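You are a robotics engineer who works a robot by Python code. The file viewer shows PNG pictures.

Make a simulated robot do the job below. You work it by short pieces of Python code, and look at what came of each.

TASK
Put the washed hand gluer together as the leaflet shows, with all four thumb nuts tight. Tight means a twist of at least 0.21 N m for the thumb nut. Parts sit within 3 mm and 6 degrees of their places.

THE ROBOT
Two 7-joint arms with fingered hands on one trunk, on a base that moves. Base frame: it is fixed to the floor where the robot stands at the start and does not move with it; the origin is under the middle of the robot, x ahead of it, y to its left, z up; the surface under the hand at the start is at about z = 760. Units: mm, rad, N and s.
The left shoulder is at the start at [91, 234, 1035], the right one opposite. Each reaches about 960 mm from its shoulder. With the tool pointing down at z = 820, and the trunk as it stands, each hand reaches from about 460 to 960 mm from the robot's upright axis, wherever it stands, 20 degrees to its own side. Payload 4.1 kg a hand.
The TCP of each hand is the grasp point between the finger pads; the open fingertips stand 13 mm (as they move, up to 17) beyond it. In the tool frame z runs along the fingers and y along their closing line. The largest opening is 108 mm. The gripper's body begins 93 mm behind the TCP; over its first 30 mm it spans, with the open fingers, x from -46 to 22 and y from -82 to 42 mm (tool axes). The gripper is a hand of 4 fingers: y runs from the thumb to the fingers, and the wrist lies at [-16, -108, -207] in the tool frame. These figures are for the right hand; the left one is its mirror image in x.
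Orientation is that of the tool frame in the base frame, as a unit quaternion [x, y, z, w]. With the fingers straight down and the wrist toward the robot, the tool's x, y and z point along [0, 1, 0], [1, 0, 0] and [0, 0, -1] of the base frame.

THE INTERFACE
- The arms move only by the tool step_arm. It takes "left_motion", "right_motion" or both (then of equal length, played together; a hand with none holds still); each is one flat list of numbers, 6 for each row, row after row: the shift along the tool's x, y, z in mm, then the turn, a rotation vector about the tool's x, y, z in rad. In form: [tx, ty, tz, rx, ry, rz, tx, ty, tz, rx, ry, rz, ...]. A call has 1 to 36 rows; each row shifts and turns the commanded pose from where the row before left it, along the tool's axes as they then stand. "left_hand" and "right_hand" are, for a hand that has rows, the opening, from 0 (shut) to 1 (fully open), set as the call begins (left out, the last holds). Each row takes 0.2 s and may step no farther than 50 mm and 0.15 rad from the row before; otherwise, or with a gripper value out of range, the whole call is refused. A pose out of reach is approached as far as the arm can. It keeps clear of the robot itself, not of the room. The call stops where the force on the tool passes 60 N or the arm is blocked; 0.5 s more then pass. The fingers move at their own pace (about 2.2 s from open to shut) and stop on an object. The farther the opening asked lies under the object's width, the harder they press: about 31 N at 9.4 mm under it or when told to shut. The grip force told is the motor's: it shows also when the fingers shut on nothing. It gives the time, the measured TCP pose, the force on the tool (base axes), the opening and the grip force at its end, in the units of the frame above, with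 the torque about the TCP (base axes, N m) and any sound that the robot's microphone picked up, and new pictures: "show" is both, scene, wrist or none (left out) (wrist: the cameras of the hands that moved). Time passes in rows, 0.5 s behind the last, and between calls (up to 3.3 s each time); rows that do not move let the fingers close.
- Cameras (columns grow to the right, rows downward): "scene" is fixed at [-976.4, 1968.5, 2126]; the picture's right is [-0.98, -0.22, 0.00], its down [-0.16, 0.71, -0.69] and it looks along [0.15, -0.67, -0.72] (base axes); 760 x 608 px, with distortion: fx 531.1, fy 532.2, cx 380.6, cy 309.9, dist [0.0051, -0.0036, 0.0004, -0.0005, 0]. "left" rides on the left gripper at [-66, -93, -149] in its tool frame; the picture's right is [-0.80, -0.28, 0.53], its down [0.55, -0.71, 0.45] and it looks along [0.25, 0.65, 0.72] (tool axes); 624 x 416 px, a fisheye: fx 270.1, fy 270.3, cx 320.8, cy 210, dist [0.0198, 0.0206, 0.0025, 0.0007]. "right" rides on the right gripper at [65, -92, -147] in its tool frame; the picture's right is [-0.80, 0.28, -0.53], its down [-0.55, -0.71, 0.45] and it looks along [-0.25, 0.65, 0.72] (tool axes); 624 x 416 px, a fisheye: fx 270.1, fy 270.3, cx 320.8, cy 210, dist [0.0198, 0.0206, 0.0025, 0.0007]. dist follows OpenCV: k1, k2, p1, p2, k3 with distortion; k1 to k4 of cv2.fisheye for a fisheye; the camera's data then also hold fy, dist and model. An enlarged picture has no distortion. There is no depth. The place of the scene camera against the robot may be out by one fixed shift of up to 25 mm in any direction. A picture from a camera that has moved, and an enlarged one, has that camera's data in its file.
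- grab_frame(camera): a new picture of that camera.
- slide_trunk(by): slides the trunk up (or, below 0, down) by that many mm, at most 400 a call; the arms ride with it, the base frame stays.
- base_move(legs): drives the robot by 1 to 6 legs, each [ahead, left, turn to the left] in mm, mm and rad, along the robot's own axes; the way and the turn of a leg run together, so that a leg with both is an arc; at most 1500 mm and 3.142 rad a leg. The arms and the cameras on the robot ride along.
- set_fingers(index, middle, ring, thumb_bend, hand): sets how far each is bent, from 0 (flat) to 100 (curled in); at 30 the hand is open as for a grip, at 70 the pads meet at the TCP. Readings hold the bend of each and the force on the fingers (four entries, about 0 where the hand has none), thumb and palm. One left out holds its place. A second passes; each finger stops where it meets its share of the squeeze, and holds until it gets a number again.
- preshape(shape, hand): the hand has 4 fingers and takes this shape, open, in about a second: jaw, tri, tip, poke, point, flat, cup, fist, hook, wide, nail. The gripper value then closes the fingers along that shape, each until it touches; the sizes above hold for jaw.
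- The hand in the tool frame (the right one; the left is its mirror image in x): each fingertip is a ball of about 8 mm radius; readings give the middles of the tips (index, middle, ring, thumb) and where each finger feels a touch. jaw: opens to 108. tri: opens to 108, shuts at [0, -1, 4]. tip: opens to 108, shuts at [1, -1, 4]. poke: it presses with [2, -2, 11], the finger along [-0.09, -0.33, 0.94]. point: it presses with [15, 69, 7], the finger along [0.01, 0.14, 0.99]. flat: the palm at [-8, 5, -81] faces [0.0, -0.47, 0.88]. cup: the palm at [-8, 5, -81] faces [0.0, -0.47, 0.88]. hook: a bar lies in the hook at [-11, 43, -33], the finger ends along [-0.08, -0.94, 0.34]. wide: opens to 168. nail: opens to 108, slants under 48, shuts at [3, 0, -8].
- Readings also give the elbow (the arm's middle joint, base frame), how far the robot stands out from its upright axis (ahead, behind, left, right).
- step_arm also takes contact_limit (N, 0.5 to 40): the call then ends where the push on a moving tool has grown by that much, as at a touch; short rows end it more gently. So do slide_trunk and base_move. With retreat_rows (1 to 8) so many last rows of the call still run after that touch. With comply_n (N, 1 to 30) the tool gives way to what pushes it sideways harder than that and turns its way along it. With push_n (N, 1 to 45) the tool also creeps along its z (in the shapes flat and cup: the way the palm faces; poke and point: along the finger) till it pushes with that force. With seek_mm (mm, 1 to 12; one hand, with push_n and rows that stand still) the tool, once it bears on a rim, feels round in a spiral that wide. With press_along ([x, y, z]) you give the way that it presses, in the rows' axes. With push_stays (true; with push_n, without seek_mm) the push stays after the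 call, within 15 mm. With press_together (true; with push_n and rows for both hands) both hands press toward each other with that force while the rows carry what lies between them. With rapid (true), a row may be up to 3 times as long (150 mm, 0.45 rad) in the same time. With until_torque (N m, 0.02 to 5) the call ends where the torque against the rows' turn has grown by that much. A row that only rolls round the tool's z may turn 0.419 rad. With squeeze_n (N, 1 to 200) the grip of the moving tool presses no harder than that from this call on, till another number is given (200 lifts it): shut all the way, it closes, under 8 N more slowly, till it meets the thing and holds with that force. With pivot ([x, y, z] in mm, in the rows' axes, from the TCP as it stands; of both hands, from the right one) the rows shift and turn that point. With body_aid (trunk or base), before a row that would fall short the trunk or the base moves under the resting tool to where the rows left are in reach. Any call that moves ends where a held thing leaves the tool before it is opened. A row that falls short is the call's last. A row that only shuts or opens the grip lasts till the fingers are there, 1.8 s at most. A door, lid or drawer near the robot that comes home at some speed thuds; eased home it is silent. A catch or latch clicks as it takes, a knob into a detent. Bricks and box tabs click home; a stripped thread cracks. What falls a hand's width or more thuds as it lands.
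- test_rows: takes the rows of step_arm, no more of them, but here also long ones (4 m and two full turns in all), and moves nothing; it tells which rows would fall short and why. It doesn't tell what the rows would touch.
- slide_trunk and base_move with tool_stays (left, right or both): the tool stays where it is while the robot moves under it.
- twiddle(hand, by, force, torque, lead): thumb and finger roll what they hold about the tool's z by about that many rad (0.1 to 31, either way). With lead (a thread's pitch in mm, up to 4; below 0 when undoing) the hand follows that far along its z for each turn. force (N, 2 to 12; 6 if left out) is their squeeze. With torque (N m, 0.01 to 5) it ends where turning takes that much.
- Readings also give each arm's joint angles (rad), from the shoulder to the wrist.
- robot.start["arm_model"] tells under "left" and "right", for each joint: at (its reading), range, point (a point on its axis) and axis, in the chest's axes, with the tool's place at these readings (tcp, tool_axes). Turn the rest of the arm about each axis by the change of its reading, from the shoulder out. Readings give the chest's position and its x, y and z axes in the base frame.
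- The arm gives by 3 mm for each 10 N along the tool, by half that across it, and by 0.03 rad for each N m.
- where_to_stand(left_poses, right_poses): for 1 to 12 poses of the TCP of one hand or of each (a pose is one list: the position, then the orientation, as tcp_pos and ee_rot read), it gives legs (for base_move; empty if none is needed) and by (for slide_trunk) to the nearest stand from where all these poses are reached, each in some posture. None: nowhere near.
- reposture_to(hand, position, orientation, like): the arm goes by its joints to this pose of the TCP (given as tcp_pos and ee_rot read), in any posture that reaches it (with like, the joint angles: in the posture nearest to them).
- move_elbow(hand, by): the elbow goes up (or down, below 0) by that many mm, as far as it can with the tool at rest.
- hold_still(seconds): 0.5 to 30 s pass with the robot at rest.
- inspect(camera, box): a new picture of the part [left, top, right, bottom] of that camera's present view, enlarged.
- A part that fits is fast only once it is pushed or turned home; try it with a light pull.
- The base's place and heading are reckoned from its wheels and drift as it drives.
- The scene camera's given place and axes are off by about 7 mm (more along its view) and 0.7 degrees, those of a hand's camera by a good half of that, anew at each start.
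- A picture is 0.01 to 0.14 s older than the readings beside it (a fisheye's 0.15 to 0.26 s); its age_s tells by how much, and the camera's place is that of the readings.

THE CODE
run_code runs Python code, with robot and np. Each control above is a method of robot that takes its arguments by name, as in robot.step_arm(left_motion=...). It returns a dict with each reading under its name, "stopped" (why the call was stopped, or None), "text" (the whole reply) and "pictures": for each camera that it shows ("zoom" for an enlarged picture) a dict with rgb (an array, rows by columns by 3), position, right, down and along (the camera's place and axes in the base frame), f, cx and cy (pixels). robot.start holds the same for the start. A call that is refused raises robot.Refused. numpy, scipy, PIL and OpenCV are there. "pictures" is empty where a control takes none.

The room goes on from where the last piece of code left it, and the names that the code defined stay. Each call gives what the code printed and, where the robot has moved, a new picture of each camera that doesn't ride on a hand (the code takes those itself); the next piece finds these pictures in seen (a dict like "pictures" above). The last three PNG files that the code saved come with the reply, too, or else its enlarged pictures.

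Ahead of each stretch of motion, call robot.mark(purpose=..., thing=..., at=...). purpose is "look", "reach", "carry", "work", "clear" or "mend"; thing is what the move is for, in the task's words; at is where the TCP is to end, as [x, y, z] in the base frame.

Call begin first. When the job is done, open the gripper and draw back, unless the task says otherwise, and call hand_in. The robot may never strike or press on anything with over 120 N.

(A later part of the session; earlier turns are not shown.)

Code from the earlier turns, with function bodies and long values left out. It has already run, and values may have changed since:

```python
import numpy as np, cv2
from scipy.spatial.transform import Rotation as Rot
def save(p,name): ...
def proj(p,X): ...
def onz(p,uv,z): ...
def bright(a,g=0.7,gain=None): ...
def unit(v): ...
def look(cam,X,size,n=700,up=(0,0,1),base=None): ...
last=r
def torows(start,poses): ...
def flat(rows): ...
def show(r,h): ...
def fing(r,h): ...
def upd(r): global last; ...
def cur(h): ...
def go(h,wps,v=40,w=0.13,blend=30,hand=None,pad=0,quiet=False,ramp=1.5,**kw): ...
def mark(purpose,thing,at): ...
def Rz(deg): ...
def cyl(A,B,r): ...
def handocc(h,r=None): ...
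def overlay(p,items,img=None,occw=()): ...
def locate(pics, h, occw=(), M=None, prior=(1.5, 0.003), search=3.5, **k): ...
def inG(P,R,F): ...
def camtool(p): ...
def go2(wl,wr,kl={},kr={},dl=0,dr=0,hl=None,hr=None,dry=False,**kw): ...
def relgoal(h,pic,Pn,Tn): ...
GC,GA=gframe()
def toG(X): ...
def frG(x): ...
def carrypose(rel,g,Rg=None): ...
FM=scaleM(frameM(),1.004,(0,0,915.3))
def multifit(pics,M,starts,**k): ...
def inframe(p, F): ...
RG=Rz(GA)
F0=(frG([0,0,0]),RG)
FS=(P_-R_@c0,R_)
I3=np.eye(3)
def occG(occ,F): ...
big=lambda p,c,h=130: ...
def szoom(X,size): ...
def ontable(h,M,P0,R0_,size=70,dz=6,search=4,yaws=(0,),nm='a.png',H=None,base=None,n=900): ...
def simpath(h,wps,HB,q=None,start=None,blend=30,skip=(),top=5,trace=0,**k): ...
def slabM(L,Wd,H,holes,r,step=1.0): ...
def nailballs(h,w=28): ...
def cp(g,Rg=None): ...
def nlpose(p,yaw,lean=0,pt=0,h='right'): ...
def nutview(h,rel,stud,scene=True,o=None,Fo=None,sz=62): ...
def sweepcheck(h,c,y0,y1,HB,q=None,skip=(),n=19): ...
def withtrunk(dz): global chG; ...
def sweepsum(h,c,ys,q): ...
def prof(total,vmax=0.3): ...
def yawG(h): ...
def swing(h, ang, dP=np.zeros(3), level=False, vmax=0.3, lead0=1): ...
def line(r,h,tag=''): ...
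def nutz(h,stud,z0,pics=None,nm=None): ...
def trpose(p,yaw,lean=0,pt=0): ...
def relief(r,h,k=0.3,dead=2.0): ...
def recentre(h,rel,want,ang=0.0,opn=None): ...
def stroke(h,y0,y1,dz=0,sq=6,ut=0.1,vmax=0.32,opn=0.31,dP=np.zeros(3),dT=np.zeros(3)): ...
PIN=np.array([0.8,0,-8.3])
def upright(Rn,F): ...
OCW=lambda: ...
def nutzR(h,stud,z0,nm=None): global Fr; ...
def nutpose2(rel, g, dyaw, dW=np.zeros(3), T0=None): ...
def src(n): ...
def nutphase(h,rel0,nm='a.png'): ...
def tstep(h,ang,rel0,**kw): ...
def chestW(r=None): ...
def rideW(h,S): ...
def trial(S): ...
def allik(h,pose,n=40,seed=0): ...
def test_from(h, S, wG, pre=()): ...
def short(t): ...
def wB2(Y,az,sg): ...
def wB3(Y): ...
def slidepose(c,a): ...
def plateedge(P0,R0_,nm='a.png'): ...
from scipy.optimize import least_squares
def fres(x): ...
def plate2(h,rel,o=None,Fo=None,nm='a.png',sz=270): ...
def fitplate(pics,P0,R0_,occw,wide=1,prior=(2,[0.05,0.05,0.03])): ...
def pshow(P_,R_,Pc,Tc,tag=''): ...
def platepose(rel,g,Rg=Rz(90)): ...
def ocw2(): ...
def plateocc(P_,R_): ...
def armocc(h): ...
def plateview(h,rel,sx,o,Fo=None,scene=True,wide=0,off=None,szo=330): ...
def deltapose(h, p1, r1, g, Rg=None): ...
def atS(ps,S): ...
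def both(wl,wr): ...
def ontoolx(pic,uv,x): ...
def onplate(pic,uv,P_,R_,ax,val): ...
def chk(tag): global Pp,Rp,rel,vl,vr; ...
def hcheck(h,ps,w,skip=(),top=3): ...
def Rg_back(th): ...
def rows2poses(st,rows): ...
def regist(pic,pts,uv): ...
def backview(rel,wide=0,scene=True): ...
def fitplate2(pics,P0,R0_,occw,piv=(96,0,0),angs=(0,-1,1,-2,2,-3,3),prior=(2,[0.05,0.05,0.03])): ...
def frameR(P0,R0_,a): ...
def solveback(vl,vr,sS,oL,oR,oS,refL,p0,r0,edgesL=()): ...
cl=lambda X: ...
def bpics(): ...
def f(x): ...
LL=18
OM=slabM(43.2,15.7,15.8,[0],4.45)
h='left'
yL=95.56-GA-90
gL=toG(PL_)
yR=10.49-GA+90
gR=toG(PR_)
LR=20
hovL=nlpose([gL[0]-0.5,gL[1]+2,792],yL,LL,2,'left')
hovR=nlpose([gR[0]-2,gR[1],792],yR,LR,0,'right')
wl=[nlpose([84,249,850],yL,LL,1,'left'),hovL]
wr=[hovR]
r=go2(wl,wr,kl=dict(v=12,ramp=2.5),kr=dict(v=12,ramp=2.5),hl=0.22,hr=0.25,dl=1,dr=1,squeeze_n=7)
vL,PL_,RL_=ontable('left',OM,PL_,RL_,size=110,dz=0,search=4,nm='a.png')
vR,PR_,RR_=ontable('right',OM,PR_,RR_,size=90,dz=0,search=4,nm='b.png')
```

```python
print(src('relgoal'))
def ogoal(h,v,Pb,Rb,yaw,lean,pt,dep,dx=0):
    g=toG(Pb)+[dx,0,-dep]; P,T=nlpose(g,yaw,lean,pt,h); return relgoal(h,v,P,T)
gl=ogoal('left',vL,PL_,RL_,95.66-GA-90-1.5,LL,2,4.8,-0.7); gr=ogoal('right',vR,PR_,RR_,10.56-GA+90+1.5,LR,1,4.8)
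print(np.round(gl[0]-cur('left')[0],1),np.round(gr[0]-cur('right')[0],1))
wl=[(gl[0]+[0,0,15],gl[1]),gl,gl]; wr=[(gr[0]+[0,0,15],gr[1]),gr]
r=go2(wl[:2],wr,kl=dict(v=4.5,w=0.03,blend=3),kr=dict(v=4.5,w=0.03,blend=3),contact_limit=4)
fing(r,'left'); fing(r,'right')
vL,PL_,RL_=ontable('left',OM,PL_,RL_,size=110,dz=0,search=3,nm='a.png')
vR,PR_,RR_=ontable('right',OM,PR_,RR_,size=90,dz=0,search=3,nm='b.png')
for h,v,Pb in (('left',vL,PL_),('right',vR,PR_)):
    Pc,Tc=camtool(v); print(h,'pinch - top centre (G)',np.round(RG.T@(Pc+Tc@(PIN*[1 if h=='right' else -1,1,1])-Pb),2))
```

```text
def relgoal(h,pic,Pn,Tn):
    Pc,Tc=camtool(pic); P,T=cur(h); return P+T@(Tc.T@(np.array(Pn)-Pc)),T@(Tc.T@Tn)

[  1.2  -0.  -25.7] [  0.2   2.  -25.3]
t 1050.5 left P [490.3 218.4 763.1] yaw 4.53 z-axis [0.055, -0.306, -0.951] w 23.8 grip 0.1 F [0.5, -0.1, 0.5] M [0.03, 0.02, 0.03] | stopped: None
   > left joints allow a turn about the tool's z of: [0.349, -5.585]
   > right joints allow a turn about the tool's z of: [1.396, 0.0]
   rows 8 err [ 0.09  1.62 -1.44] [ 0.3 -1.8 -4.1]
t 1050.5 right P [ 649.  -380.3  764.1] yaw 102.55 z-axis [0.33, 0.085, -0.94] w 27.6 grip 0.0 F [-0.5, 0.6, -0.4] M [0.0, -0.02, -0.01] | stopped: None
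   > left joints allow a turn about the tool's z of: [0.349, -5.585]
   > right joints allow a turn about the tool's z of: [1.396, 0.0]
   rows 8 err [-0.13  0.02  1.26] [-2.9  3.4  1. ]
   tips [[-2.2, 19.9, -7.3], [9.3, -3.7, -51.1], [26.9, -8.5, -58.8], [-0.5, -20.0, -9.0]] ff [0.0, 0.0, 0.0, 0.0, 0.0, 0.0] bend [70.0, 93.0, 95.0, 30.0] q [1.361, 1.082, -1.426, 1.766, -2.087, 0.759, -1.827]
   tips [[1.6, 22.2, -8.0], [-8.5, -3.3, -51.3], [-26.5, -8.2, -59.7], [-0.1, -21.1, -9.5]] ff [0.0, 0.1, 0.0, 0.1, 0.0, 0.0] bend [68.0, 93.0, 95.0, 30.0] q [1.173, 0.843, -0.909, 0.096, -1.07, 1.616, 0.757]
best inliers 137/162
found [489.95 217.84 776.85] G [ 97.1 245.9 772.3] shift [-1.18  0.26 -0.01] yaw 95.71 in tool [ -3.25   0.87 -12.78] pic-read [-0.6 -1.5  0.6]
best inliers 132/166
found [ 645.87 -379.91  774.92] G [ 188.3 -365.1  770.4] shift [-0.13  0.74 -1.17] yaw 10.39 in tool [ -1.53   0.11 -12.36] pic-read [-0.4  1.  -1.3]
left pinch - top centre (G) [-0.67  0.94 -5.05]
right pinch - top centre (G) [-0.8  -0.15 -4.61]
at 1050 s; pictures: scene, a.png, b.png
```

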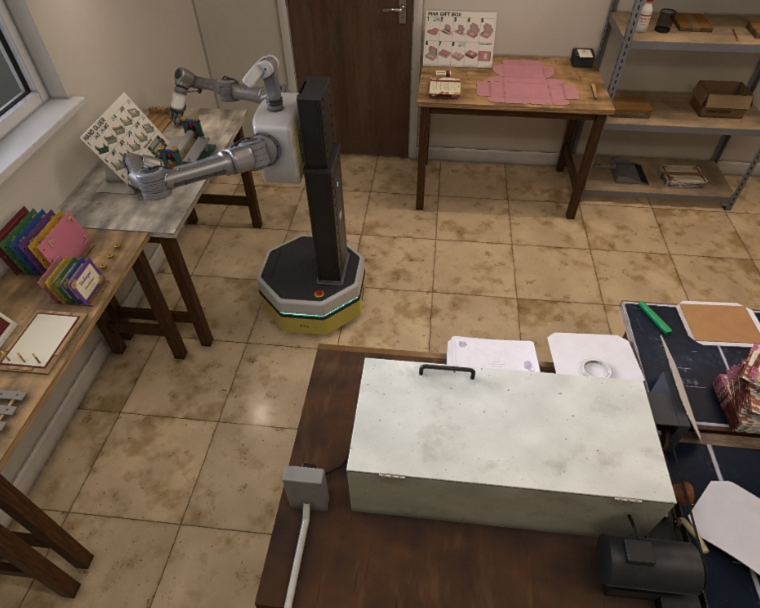

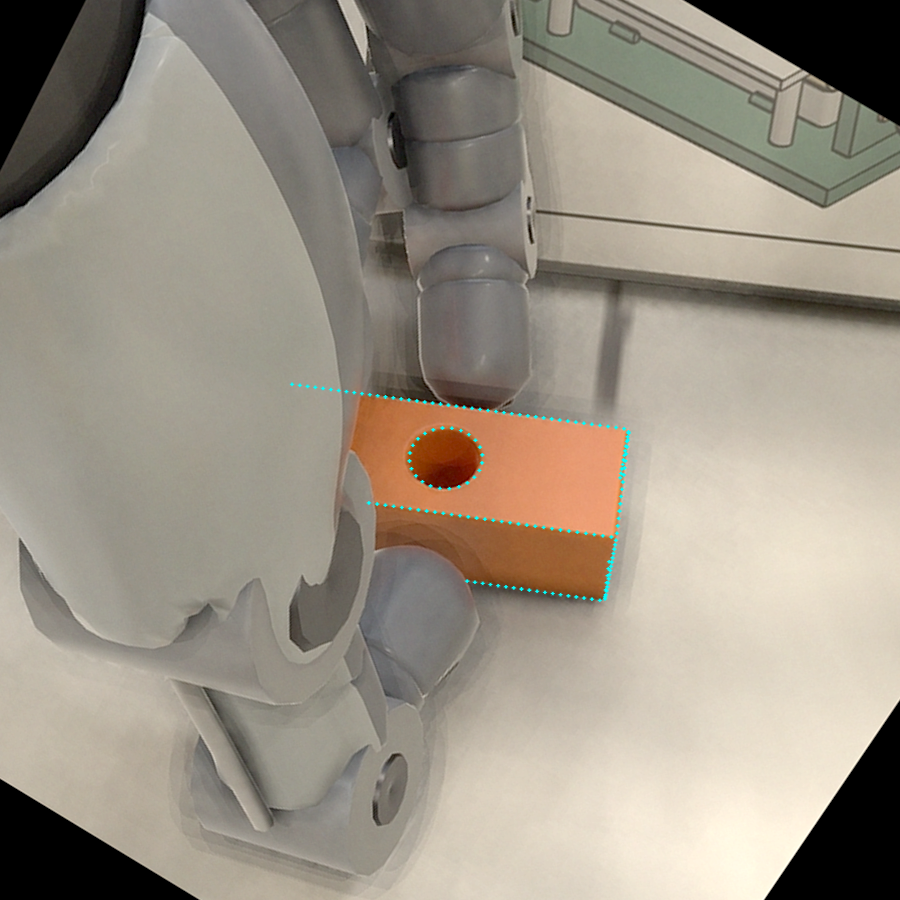

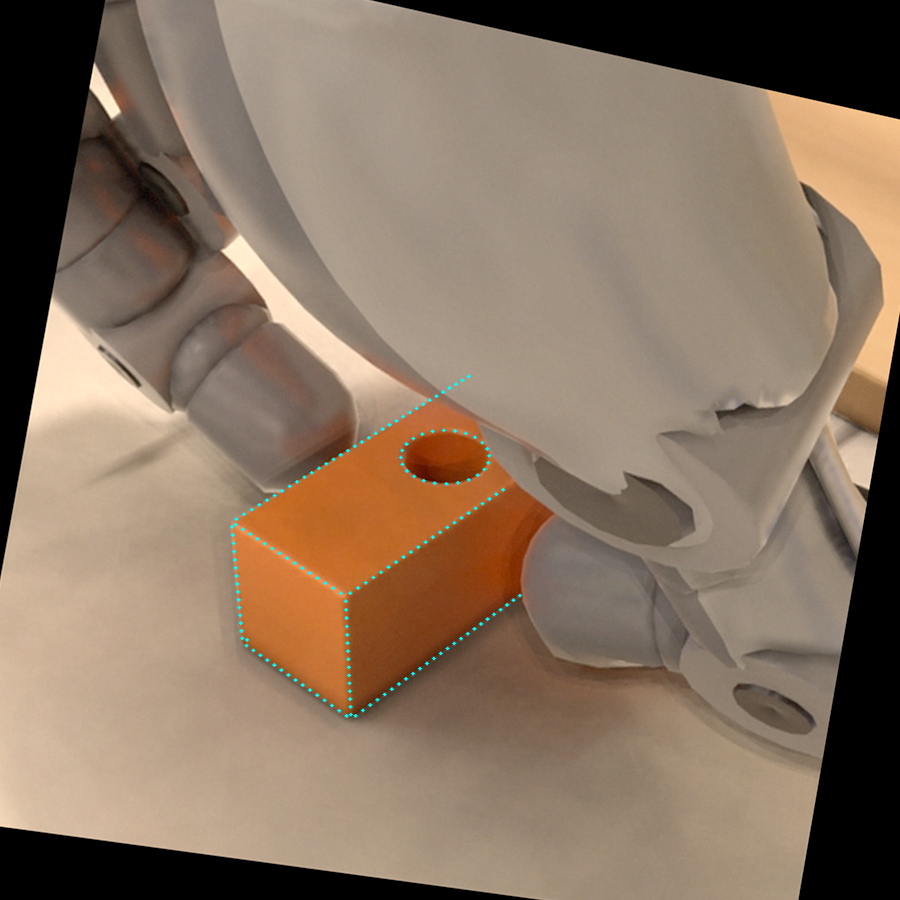

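```python
r=upd(robot.step_arm(left_motion=[0]*6,right_motion=[0]*6,left_hand=0.0,right_hand=0.0,squeeze_n=7))
for h in ('left','right'): show(r,h); fing(r,h); print(r.get(h+'_touch'))
vL,PL_,RL_=ontable('left',OM,PL_,RL_,size=110,dz=0,search=3,nm='a.png')
vR,PR_,RR_=ontable('right',OM,PR_,RR_,size=90,dz=0,search=3,nm='b.png')
```

```text
t 1052.0 left P [490.3 218.5 762.9] yaw 4.71 z-axis [0.057, -0.307, -0.95] w 13.0 grip 6.9 F [-0.1, -0.4, 0.3] M [-0.02, 0.01, 0.03] | stopped: None
   > left joints allow a turn about the tool's z of: [0.349, -5.585]
   > right joints allow a turn about the tool's z of: [1.396, 0.0]
   tips [[-2.4, 12.8, -7.8], [8.5, -3.9, -57.1], [26.7, -8.2, -65.9], [-0.1, -15.2, -8.1]] ff [5.9, 0.0, 0.0, 0.0, 5.9, 0.0] bend [72.0, 97.0, 99.0, 30.0] q [1.361, 1.082, -1.426, 1.766, -2.089, 0.759, -1.826]
[[-2.5, 6.3, -8.0], None, None, [-1.0, -9.4, -9.2]]
t 1052.0 right P [ 649.1 -379.9  763.7] yaw 102.57 z-axis [0.329, 0.087, -0.94] w 13.2 grip 7.2 F [0.4, 0.1, 0.3] M [0.03, 0.0, 0.0] | stopped: None
   > left joints allow a turn about the tool's z of: [0.349, -5.585]
   > right joints allow a turn about the tool's z of: [1.396, 0.0]
   tips [[3.0, 13.0, -8.2], [-8.8, -4.6, -57.0], [-26.9, -7.4, -65.2], [0.8, -15.1, -9.2]] ff [5.9, 0.0, 0.0, 0.0, 5.7, 0.0] bend [72.0, 96.0, 98.0, 30.0] q [1.171, 0.841, -0.909, 0.096, -1.07, 1.616, 0.756]
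[[2.5, 8.0, -7.5], None, None, [0.7, -8.7, -9.0]]
best inliers 127/171
found [489.07 217.98 777.95] G [ 96.3 246.2 773.4] shift [-0.88  0.14  1.1 ] yaw 94.65 in tool [ -3.57  -0.01 -14.1 ] pic-read [-0.6 -1.5  0.5]
best inliers 133/161
found [ 646.13 -378.69  775.33] G [ 188.7 -363.9  770.8] shift [0.26 1.22 0.41] yaw 11.72 in tool [ -1.84  -0.34 -12.61] pic-read [-0.5  2.3 -0.8]
at 1052 s; pictures: scene, a.png, b.png
```

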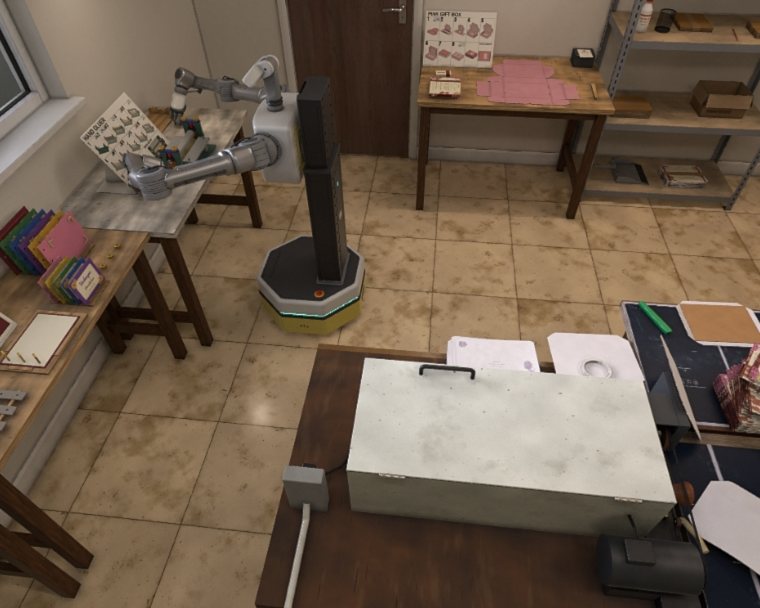

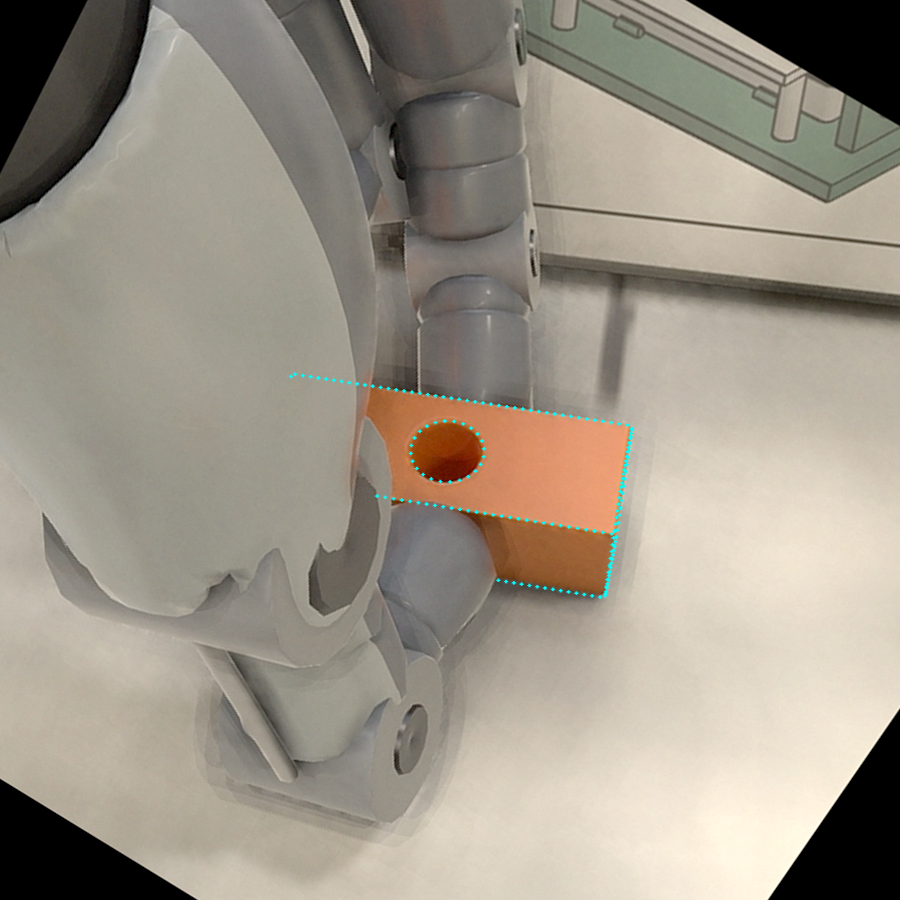

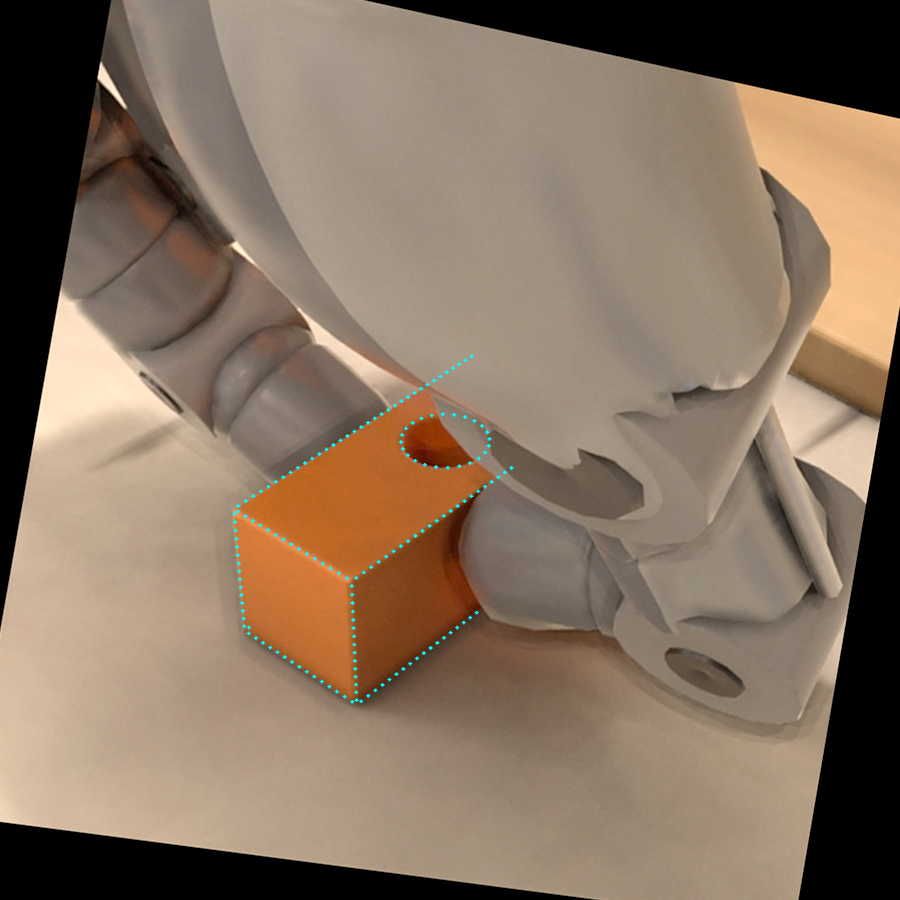

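```python
def inrel(v,Pb,Rb):
    Pc,Tc=camtool(v); return (Tc.T@(Pb-Pc),Tc.T@Rb)
relL=inrel(vL,PL_,RL_); relR=inrel(vR,PR_,RR_)
def oballs(h,rel_,w=14):
    B=[np.r_[rel_[0]+rel_[1]@[x,0,-8],9.5] for x in (-15,-7,0,7,15)]
    return np.vstack([nailballs(h,w),B])
SK=('orangeL','orangeR','table')
P,T=cur('right')
wr=[(P+[0,0,30],T),carrypose(relR,[120,-320,850],Rz(2)),carrypose(relR,[-110,-220,890],Rz(0)),carrypose(relR,[-100,-105,890],Rz(0)),carrypose(relR,[-58.8,-95.8,874],Rz(0))]
qr=simpath('right',wr,oballs('right',relR),skip=SK,blend=50)
simpath('right',[carrypose(relR,[-58.8,-95.8,852],Rz(0))],oballs('right',relR),q=qr,start=wr[-1],skip=SK+('plateR','pin-1-1'))
P,T=cur('left')
wl=[(P+RG@[-2,0,25],T),carrypose(relL,[60,250,830],Rz(95)),carrypose(relL,[-60,240,880],Rz(125))]
ql=simpath('left',wl,oballs('left',relL),skip=SK,blend=40)
wl2=[carrypose(relL,[-125,170,890],Rz(160)),carrypose(relL,[-105,100,890],Rz(180)),carrypose(relL,[-58.8,95.8,874],Rz(180))]
ql=simpath('left',wl2,oballs('left',relL),q=ql,start=wl[-1],skip=SK,blend=40)
simpath('left',[carrypose(relL,[-58.8,95.8,852],Rz(180))],oballs('left',relL),q=ql,start=wl2[-1],skip=SK+('plateR','pin-1+1'))
go2(wl,wr,kl=dict(v=20,blend=40),kr=dict(v=30,blend=50),dry=True)
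print(short(robot.test_rows(left_motion=flat(torows(cur('left'),wl+wl2+[carrypose(relL,[-58.8,95.8,852],Rz(180))])))['text']))
```

```text
clear [(7.5, 'pin-1-1', 62, [-56, -95, 862]), (8.4, 'post-1-1', 37, [-56, -95, 862]), (11.0, 'barR', 40, [-56, -95, 862]), (12.4, 'nRF', 40, [-56, -95, 862]), (19.3, 'steel', 65, [-56, -95, 862])] margin 0.00 err 22.2 [ 0.92  1.42 -0.83  2.05 -1.26  0.9   2.18]
clear [(8.4, 'post-1-1', 37, [-56, -95, 862]), (11.0, 'barR', 40, [-56, -95, 862]), (12.4, 'nRF', 40, [-56, -95, 862]), (19.3, 'steel', 65, [-56, -95, 862]), (22.2, 'stud-1-1', 40, [-56, -95, 862])] margin 0.46 err 0.0 [ 0.89  1.41 -0.85  2.05 -1.3   0.87  2.17]
clear [(6.3, 'leaflet', 3, [98, 247, 758]), (8.2, 'foot', 3, [98, 247, 758]), (62.6, 'nLF', 57, [98, 247, 758]), (62.7, 'nLB', 57, [98, 247, 758]), (65.8, 'barL', 57, [98, 247, 758])] margin 0.18 err 0.0 [ 1.59  1.03 -1.29  2.33 -2.08  1.69 -0.81]
clear [(6.7, 'post-1+1', 3, [-58, 96, 859]), (7.5, 'pin-1+1', 64, [-58, 96, 859]), (9.8, 'barL', 4, [-58, 96, 859]), (11.7, 'nLF', 6, [-58, 96, 859]), (19.3, 'steel', 61, [-58, 96, 859])] margin 0.00 err 3.7 [ 1.86  0.34 -1.55  1.62 -1.55  1.98  0.1 ]
clear [(6.7, 'post-1+1', 3, [-58, 96, 859]), (9.8, 'barL', 4, [-58, 96, 859]), (11.7, 'nLF', 6, [-58, 96, 859]), (19.3, 'steel', 61, [-58, 96, 859]), (20.5, 'stud-1+1', 4, [-58, 96, 859])] margin 0.02 err 0.0 [ 1.83  0.32 -1.57  1.62 -1.57  1.96  0.11]
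19 every row is in reach
left fingertips at the last pose, as now bent (base frame): [[339.0, 214.0, 878.0], [308.0, 222.0, 921.0], [292.0, 234.0, 923.0], [317.0, 197.0, 878.0]]
right fingertips at the last pose, as now bent (base frame): [[362.0, -114.0, 871.0], [359.0, -132.0, 921.0], [374.0, -134.0, 935.0], [367.0, -141.0, 873.0]]
every row is in reach
at 1052 s; pictures: scene
```

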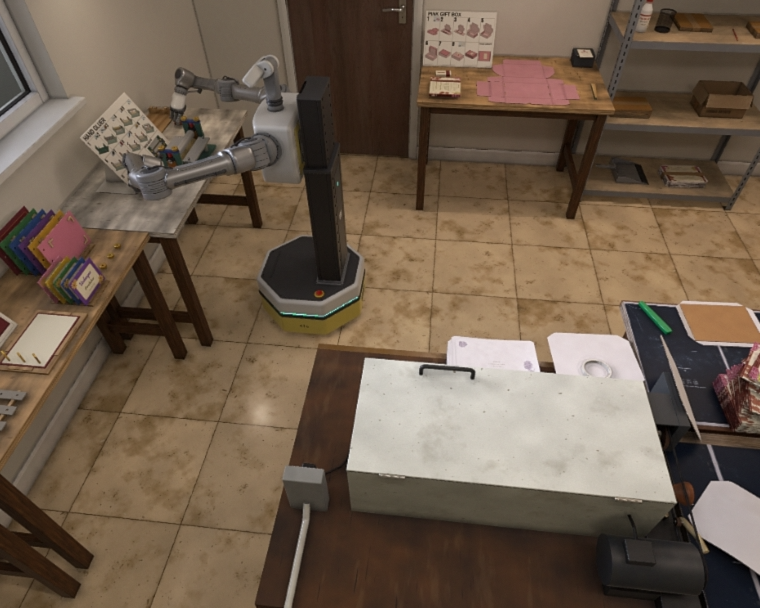

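```python
P,T=cur('right')
wr=[(P+RG@[-4,0,30],T),carrypose(relR,[120,-320,850],Rz(2)),carrypose(relR,[-110,-220,890],Rz(0)),carrypose(relR,[-100,-105,890],Rz(0)),carrypose(relR,[-61,-95.8,874],Rz(0))]
mark('carry','orange blocks',wr[-1][0])
r=go2(wl,wr,kl=dict(v=16,w=0.08,blend=40,ramp=3),kr=dict(v=26,blend=50,ramp=3.5))
fing(r,'left'); fing(r,'right')
def oview(h,rel_,sy,scene=True,other=None):
    P,T=cur(h); Pb=P+T@rel_[0]
    vb=look(h,Pb-[0,0,16],95,1000); vw=look(h,frG([-25,sy*105,850]),230,1000); P,T=camtool(vb); Pb,Rb=P+T@rel_[0],T@rel_[1]
    ocb=[cyl(Pb-Rb[:,0]*24-Rb[:,2]*8,Pb+Rb[:,0]*24-Rb[:,2]*8,12)]
    F=locate([vw,vb],h,occw=ocw2()+ocb,prior=(2,0.003),search=3,depth=2)
    p0,r0=inG(Pb,Rb,F); vG=inframe(vb,F); oc=occG(handocc(h),F0)
    p1,r1=multifit([vG],OM,[(p0,r0)],prior=(1.0,0.04),search=2,depth=1,occw=oc)
    print('block',np.round(p1,2),'was',np.round(p0,2),'tilt',np.round(np.degrees(r1[:2,2]),1),'yaw %.1f'%np.degrees(np.arctan2(r1[1,0],r1[0,0])),'hole foot - pin top',np.round(p1+r1@[0,0,-15.8]-[-58.8,sy*95.8,849],2))
    ims=[overlay(vG,[(FM,np.zeros(3),I3),(OM,p1,r1)],occw=oc),overlay(inframe(vw,F),[(FM,np.zeros(3),I3)],occw=oc)]
    save(ims[0],'a.png'); save(ims[1],'b.png')
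    return vb,vG,p1,r1,F
vb,vG,p1,r1,F=oview('right',relR,-1)
```

```text
t 1058.1 left P [336.8 194.1 869.9] yaw 41.08 z-axis [0.233, -0.216, -0.948] w 12.0 grip 7.4 F [-0.4, -0.8, 0.0] M [0.02, -0.01, 0.0] | stopped: None
   > left joints allow a turn about the tool's z of: [1.396, -4.538]
   > right joints allow a turn about the tool's z of: [0.524, -4.363]
   rows 24 err [ 1.46 -0.62 -0.13] [-3.8 -4.5 -2.2]
t 1058.1 right P [ 371.4 -138.3  864.2] yaw 97.00 z-axis [0.339, 0.047, -0.94] w 12.6 grip 7.2 F [0.0, -1.1, 0.4] M [0.0, 0.0, 0.0] | stopped: None
   > left joints allow a turn about the tool's z of: [1.396, -4.538]
   > right joints allow a turn about the tool's z of: [0.524, -4.363]
   rows 24 err [-0.31 -0.33 -1.86] [-7.2  1.1  0.3]
   tips [[-2.1, 12.9, -6.8], [9.1, -2.5, -64.4], [26.6, -5.0, -70.8], [-0.1, -15.2, -8.1]] ff [5.6, 0.0, 0.0, 0.0, 5.6, 0.0] bend [72.0, 100.0, 100.0, 30.0] q [1.581, 1.026, -1.286, 2.34, -2.093, 1.695, -0.803]
   tips [[1.6, 12.8, -8.1], [-8.7, -2.6, -63.5], [-27.6, -5.3, -71.3], [0.8, -15.1, -9.2]] ff [5.4, 0.1, 0.0, 0.0, 5.4, 0.0] bend [72.0, 100.0, 100.0, 30.0] q [0.869, 1.398, -0.756, 2.061, -1.3, 0.942, 2.204]
frame shift [ 2.69 -1.66 -2.66] sd [0.29 0.19 0.32] turn deg [-0.13 -0.08 -0.06] sd [0.09 0.14 0.08] inl 195/513
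best inliers 132/163
block [-63.41 -93.82 875.25] was [-63.63 -94.17 875.46] tilt [0.4 1.3] yaw 0.7 hole foot - pin top [-4.7   1.61 10.45]
at 1058 s; pictures: scene, a.png, b.png
```

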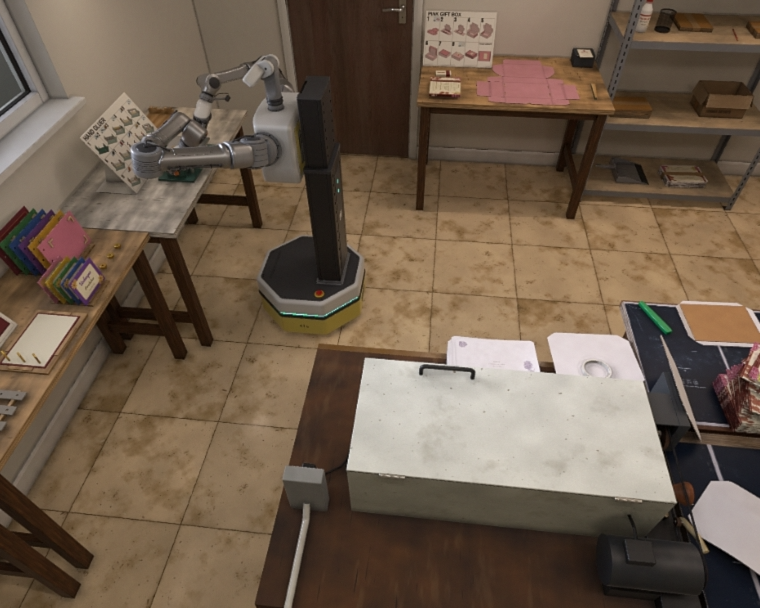

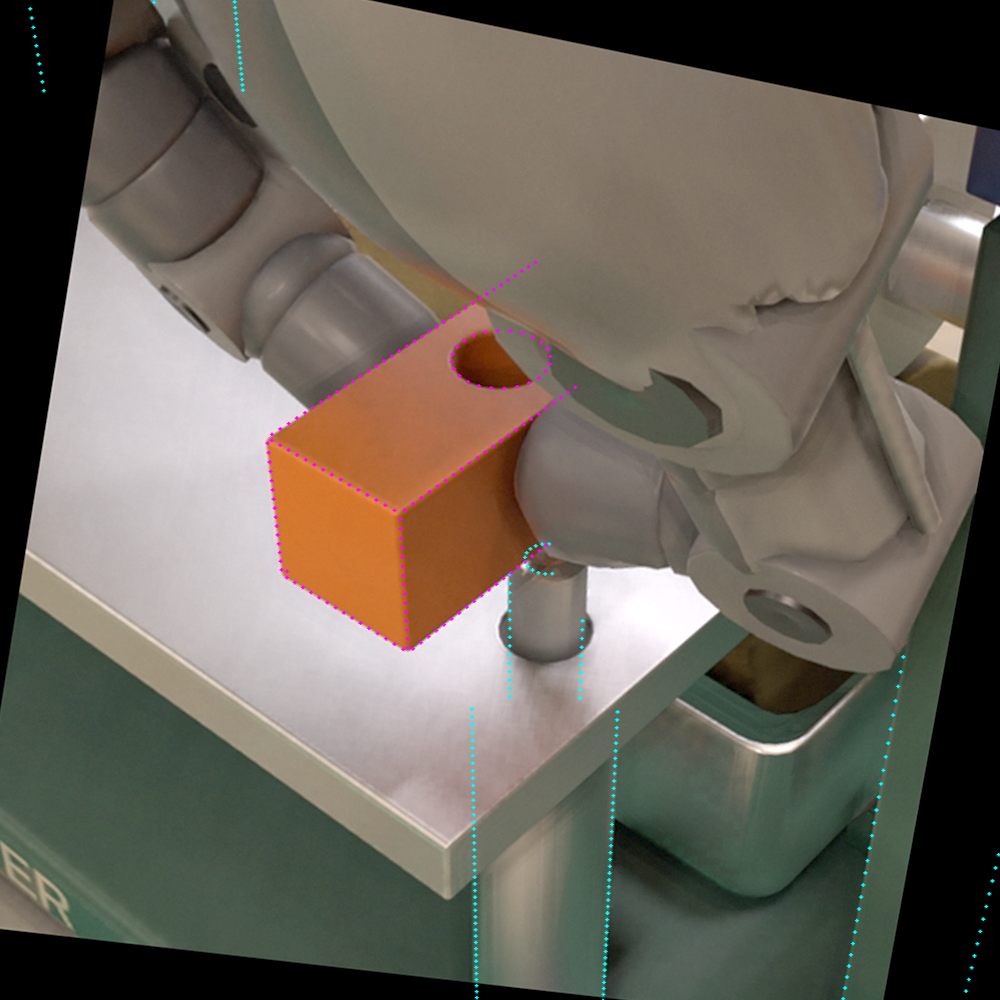

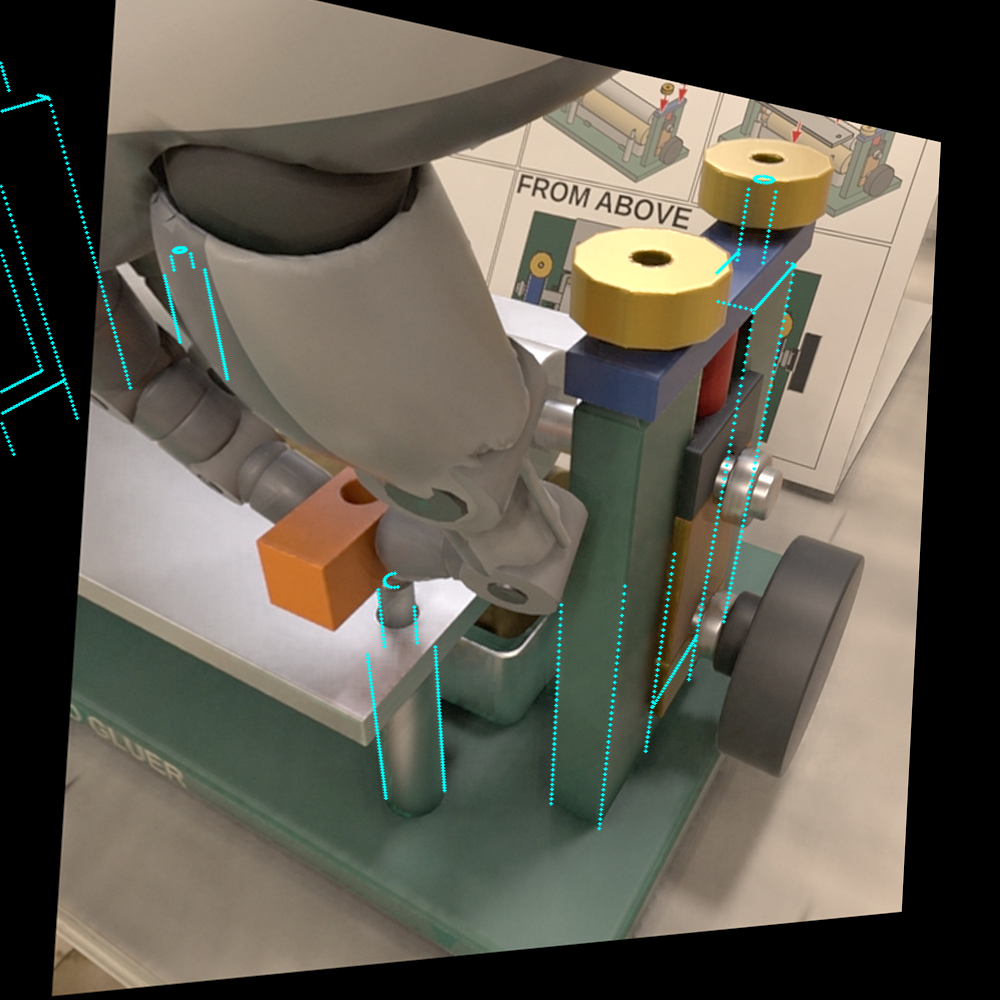

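```python
pts=[((-86.3,-107.7,836),(447,843)),((-86.3,-107.7,828),(447,897)),((-58.8,-95.8,836),(546,629))]
for X,uv in pts: print(X,np.round(proj(vG,X)[0]-uv,1))
vw=look('right',frG([-25,-105,850]),230,1000); wG=inframe(vw,F)
pw=[((-29.8,-134.8,918),(651,258)),((29.8,-134.8,918),(768,158)),((-44,-143.8,903.5),(655,389)),((-44,-125.8,903.5),(565,349)),((-86.3,-107.7,836),(366,716)),((-58.8,-95.8,836),(397,613))]
for X,uv in pw: print(X,np.round(proj(wG,X)[0]-uv,1))
sS=szoom(frG([-60,-95,860]),160); sG=inframe(sS,FS)
im=overlay(sG,[(FM,np.zeros(3),I3),(OM,p1,r1)]); save(big(im,proj(sG,p1)[0],200),'a.png'); save(big(sS['rgb'],proj(sG,p1)[0],200),'b.png')
print(unit(p1-vG['position']),unit(p1-sG['position']))
```

```text
(-86.3, -107.7, 836) [ 1.2 25.2]
(-86.3, -107.7, 828) [ 2.8 24.9]
(-58.8, -95.8, 836) [-0.5 21.8]
(-29.8, -134.8, 918) [-2.   9.6]
(29.8, -134.8, 918) [-2.3  8.6]
(-44, -143.8, 903.5) [-0.4  2.1]
(-44, -125.8, 903.5) [-4.5 14. ]
(-86.3, -107.7, 836) [-1.6 14.6]
(-58.8, -95.8, 836) [1.6 9.7]
[ 0.59  0.53 -0.6 ] [ 0.4  -0.8  -0.45]
at 1058 s; pictures: a.png, b.png
```

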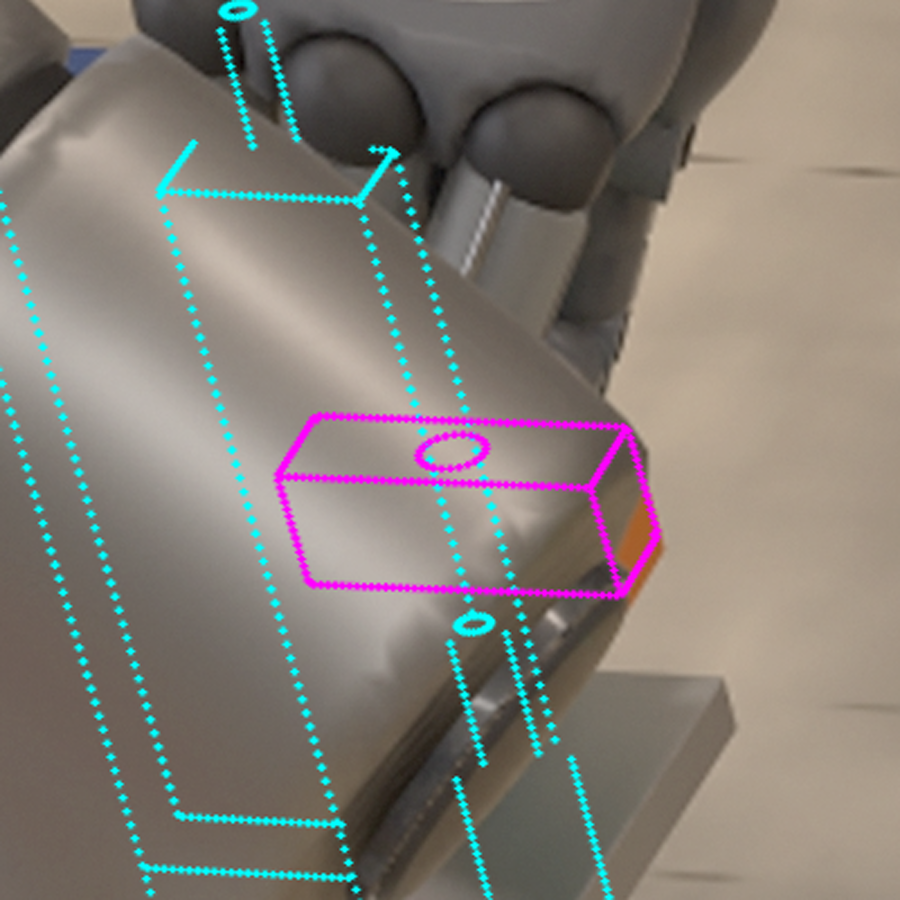

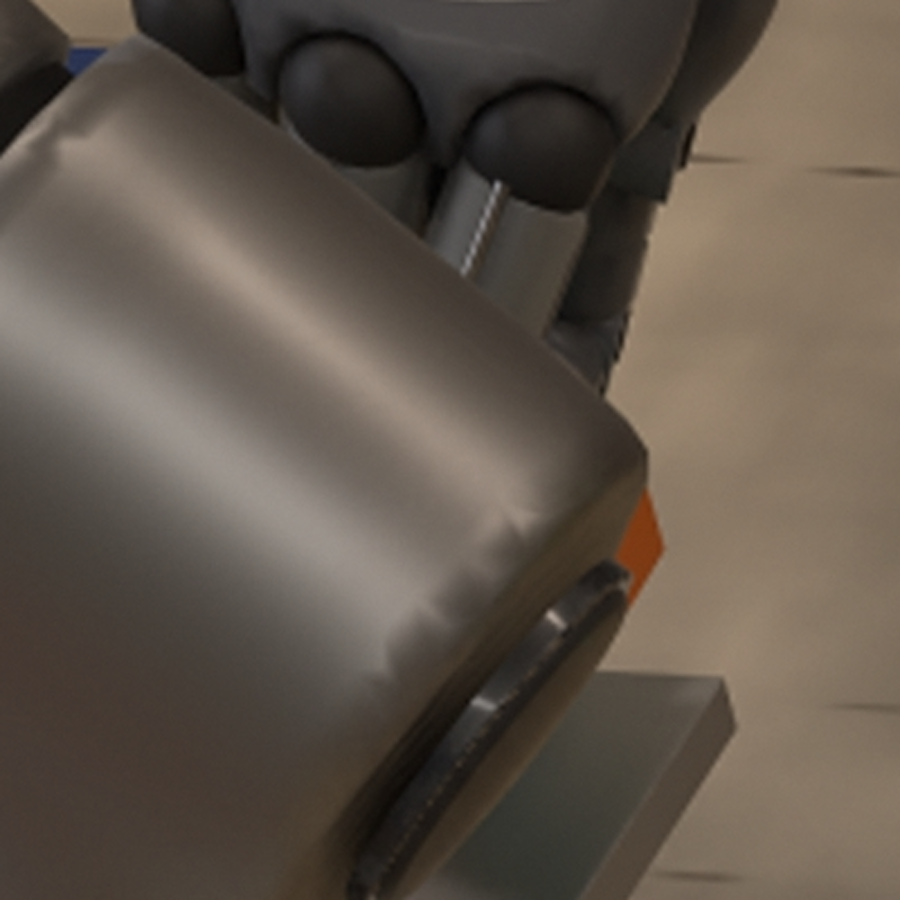

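```python
def pnpF(obs,lines=(),F=F0):
    # obs: (pic in W, X in G, uv); lines: (pic, A, B, uv) point uv lies on the line AB
    c=np.array([-50,0,840.])
    def FF(x):
        R=Rot.from_rotvec(x[3:]).as_matrix()@F[1]; return (F[0]+F[1]@c+RG@x[:3]-R@c,R)
    def f(x):
        Fx=FF(x); e=[]
        for pic,X,uv in obs: e+=list((proj(pic,Fx[0]+Fx[1]@np.array(X,float))[0]-uv)*2000/pic['f'])
        for pic,A,B,uv in lines:
            a_,b_=proj(pic,np.array([Fx[0]+Fx[1]@np.array(t,float) for t in (A,B)])); d=unit(b_-a_); e.append((d[0]*(uv[1]-a_[1])-d[1]*(uv[0]-a_[0]))*2000/pic['f'])
        return np.r_[e,x[:3]*0.3,x[3:]*600]
    so=least_squares(f,np.zeros(6),loss='soft_l1',f_scale=4); print('shift',np.round(so.x[:3],2),np.round(np.degrees(so.x[3:]),2),'res',np.round(so.fun[:-6],1)); return FF(so.x)
print(vb['f'],vw['f'])
obs=[(vb,X,uv) for X,uv in pts]+[(vw,X,uv) for X,uv in pw[:2]+pw[3:4]]
lines=[(vb,(-86.3,-107.7,836),(-86.3,0,836),(27,551)),(vb,(-86.3,-107.7,836),(-31.3,-107.7,836),(718,612)),(vw,(-43,-141.8,780),(-43,-141.8,890),(601,800)),(vw,(-43,-141.8,780),(-43,-141.8,890),(636,440)),(vw,(-43,-127.8,780),(-43,-127.8,890),(553,790))]
F2=pnpF(obs,lines)
Pb=F[0]+F[1]@p1; Rb=F[1]@r1; p2,r2=inG(Pb,Rb,F2); print(np.round(p2,2),'foot-pin',np.round(p2+r2@[0,0,-15.8]-[-58.8,-95.8,849],2))
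c=proj(sG,p1)[0]; tb=lambda uv: (np.array(uv)-(c-200))*2.25
print('scene plate corner',tb(proj(sG,[-86.3,-107.7,836])[0]),'seen (723,678)','block corner',tb(proj(sG,p2+r2@[-21.6,-7.85,-15.8])[0]),'seen (664,546)')
print('per mm X',tb(proj(sG,p2+[1,0,0])[0])-tb(proj(sG,p2)[0]),'Y',tb(proj(sG,p2+[0,1,0])[0])-tb(proj(sG,p2)[0]),'Z',tb(proj(sG,p2+[0,0,1])[0])-tb(proj(sG,p2)[0]))
```

```text
2077.225976613604 955.0283650140326
shift [ 3.64 -1.36 -0.63] [-0.    0.16 -0.17] res [ 1.   1.5  2.1  2.   0.2  0.5 -0.8 -6.4 -1.1 -1.1 -7.4  2.8 -6.  -3.   2.3 -7.9  6.9]
[-64.38 -94.39 873.19] foot-pin [-5.61  1.    8.4 ]
scene plate corner [721.06 675.95] seen (723,678) block corner [667.41 545.52] seen (664,546)
per mm X [-7.21 -0.35] Y [-2.54  3.71] Z [-1.89 -6.94]
at 1058 s; pictures: none, as the robot has not moved
```

```python
h='right'; Pc,Tc=camtool(vb); rel=(Tc.T@(Pb-Pc),Tc.T@Rb); relR=rel; print(np.round(rel[0],2))
p1=p2+[0.4,0,0]; r1=r2
w=deltapose(h,p1,r1,[-58.8,-95.8,867.8],Rz(0))
P_before=cur(h)[0]
r=go(h,[w],v=3,pad=2,contact_limit=4); print('moved',np.round(RG.T@(cur(h)[0]-P_before),2))
P,T=cur(h); vb=look(h,P+T@rel[0]-[0,0,16],95,1000); save(bright(vb['rgb']) if False else vb['rgb'],'a.png')
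sS=szoom(frG([-60,-95,860]),160); sG=inframe(sS,FS); c=proj(sG,[-63.41,-93.82,875.25])[0]; save(big(sS['rgb'],c,200),'b.png')
```

```text
[ -1.98   0.   -12.33]
t 1059.8 right P [ 376.9 -137.9  860. ] yaw 96.40 z-axis [0.341, 0.074, -0.937] w 12.6 grip 7.6 F [0.6, 0.5, 0.0] M [0.01, -0.03, -0.01] | stopped: None
   > right joints allow a turn about the tool's z of: [0.524, -4.363]
   rows 6 err [0.2  1.04 1.18] [ 6.2 -2.5  4.1]
moved [ 5.52 -0.12 -4.2 ]
at 1060 s; pictures: scene, a.png, b.png
```

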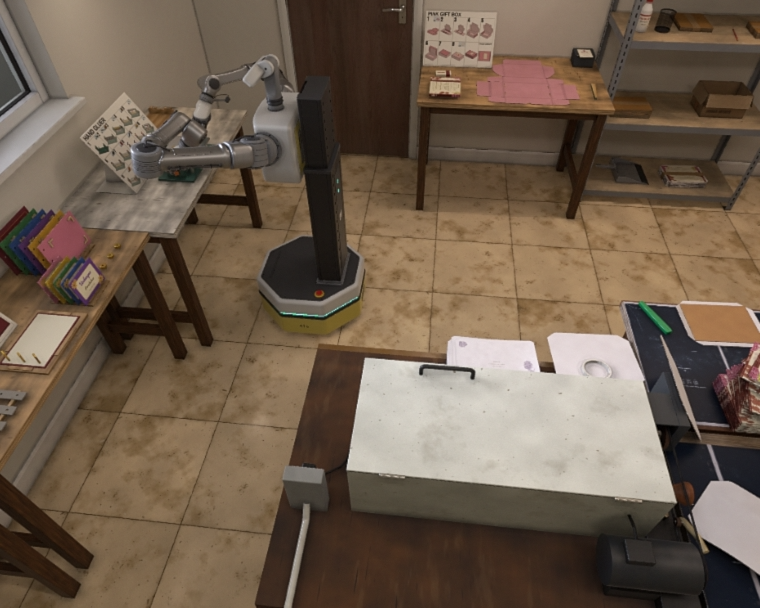

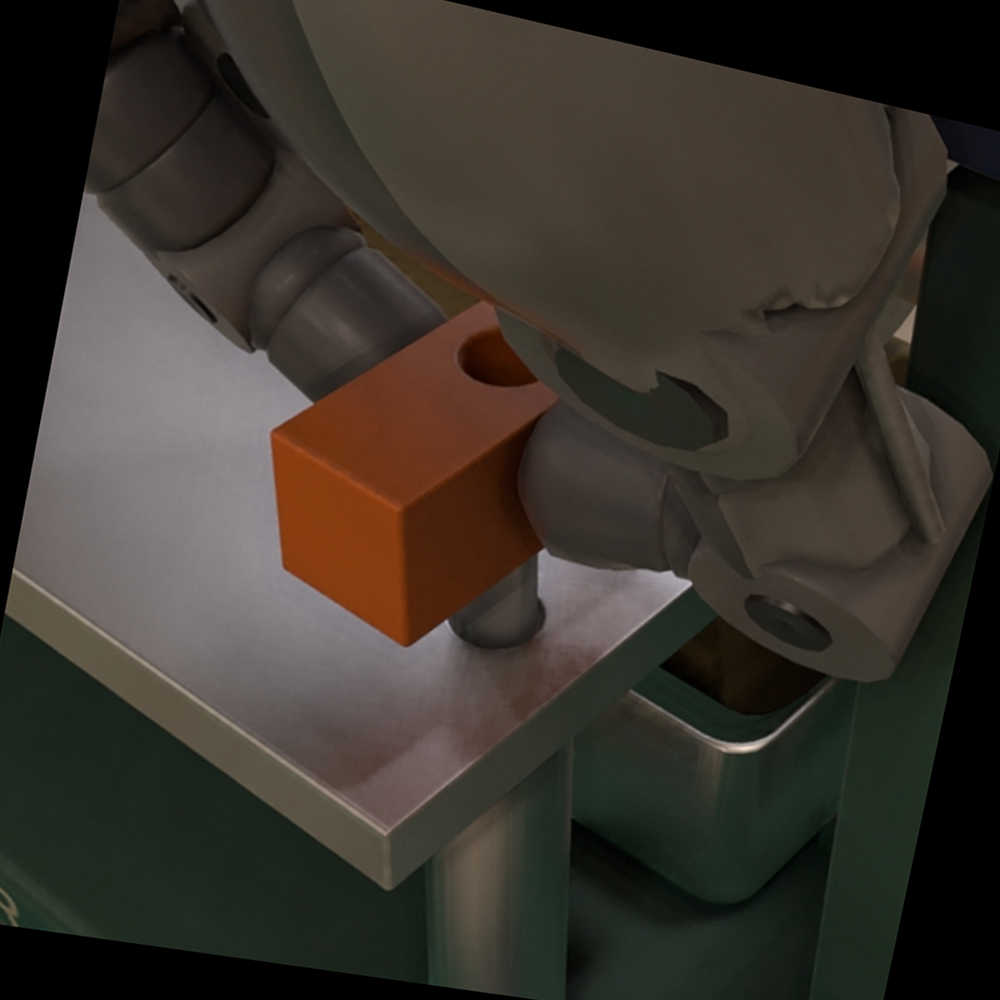

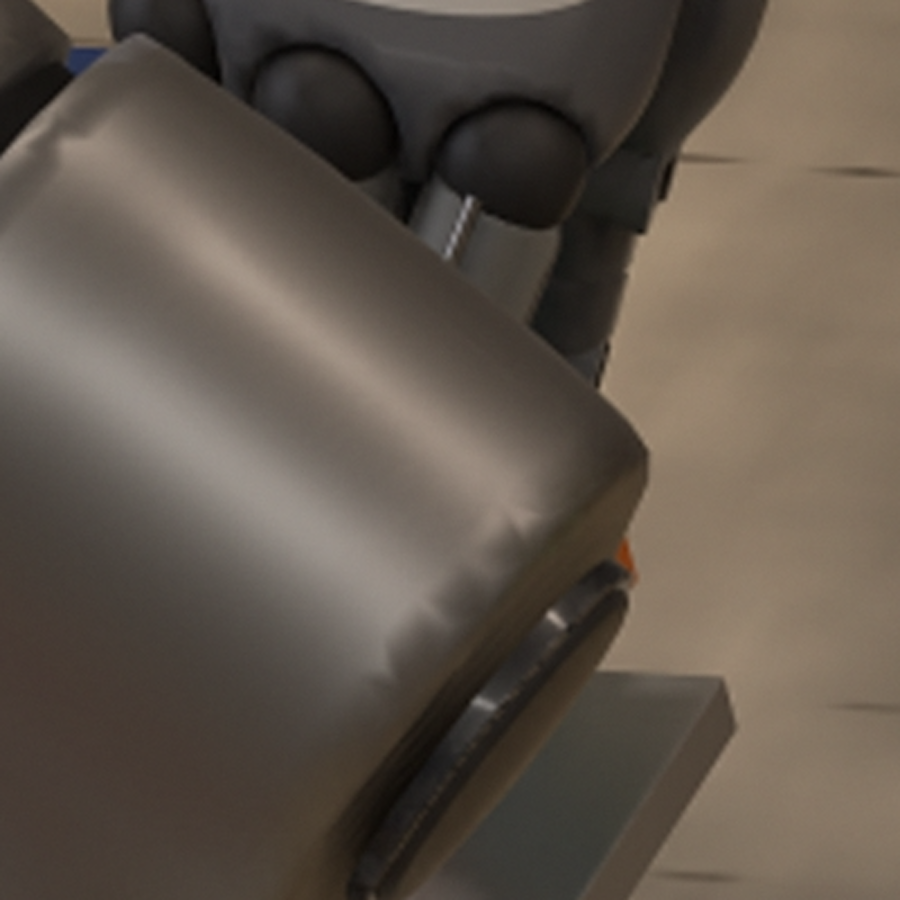

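```python
obs=[(vb,(-86.3,-107.7,836),(387,834)),(vb,(-86.3,-107.7,828),(388,890)),(vb,(-58.8,-95.8,836),(497,617))]
lines=[(vb,(-86.3,-107.7,836),(-86.3,0,836),(14,571)),(vb,(-86.3,-107.7,836),(-31.3,-107.7,836),(690,584))]
F3=pnpF(obs,lines,F2)
Pc,Tc=camtool(vb); p0,r0=inG(Pc+Tc@rel[0],Tc@rel[1],F3); vG=inframe(vb,F3)
p1,r1=multifit([vG],OM,[(p0,r0)],prior=(1.0,0.04),search=2,depth=1,occw=occG(handocc(h),F0))
print(np.round(p0,2),np.round(p1,2),'tilt',np.round(np.degrees(r1[:2,2]),1),'yaw %.1f'%np.degrees(np.arctan2(r1[1,0],r1[0,0])),'foot-pin',np.round(p1+r1@[0,0,-15.8]-[-58.8,-95.8,849],2))
print(proj(vG,[-58.8,-95.8,843])[0],proj(vG,p1+r1@[0,0,-15.8])[0])
print('block corner',tb(proj(sG,p1+r1@[-21.6,-7.85,-15.8])[0]),'seen (637,578)')
```

```text
shift [-0.95  1.45  1.17] [-0.08 -0.08  0.21] res [-1.2 -0.9  0.8  1.5 -2.8 -0.7 -2.6 -3.1]
best inliers 138/160
[-58.06 -96.72 867.72] [-57.96 -96.63 867.68] tilt [ 0.1 -0.1] yaw 0.0 foot-pin [ 0.81 -0.8   2.88]
[493.99 563.51] [505.87 492.65]
block corner [636.35 577.29] seen (637,578)
at 1060 s; pictures: none, as the robot has not moved
```

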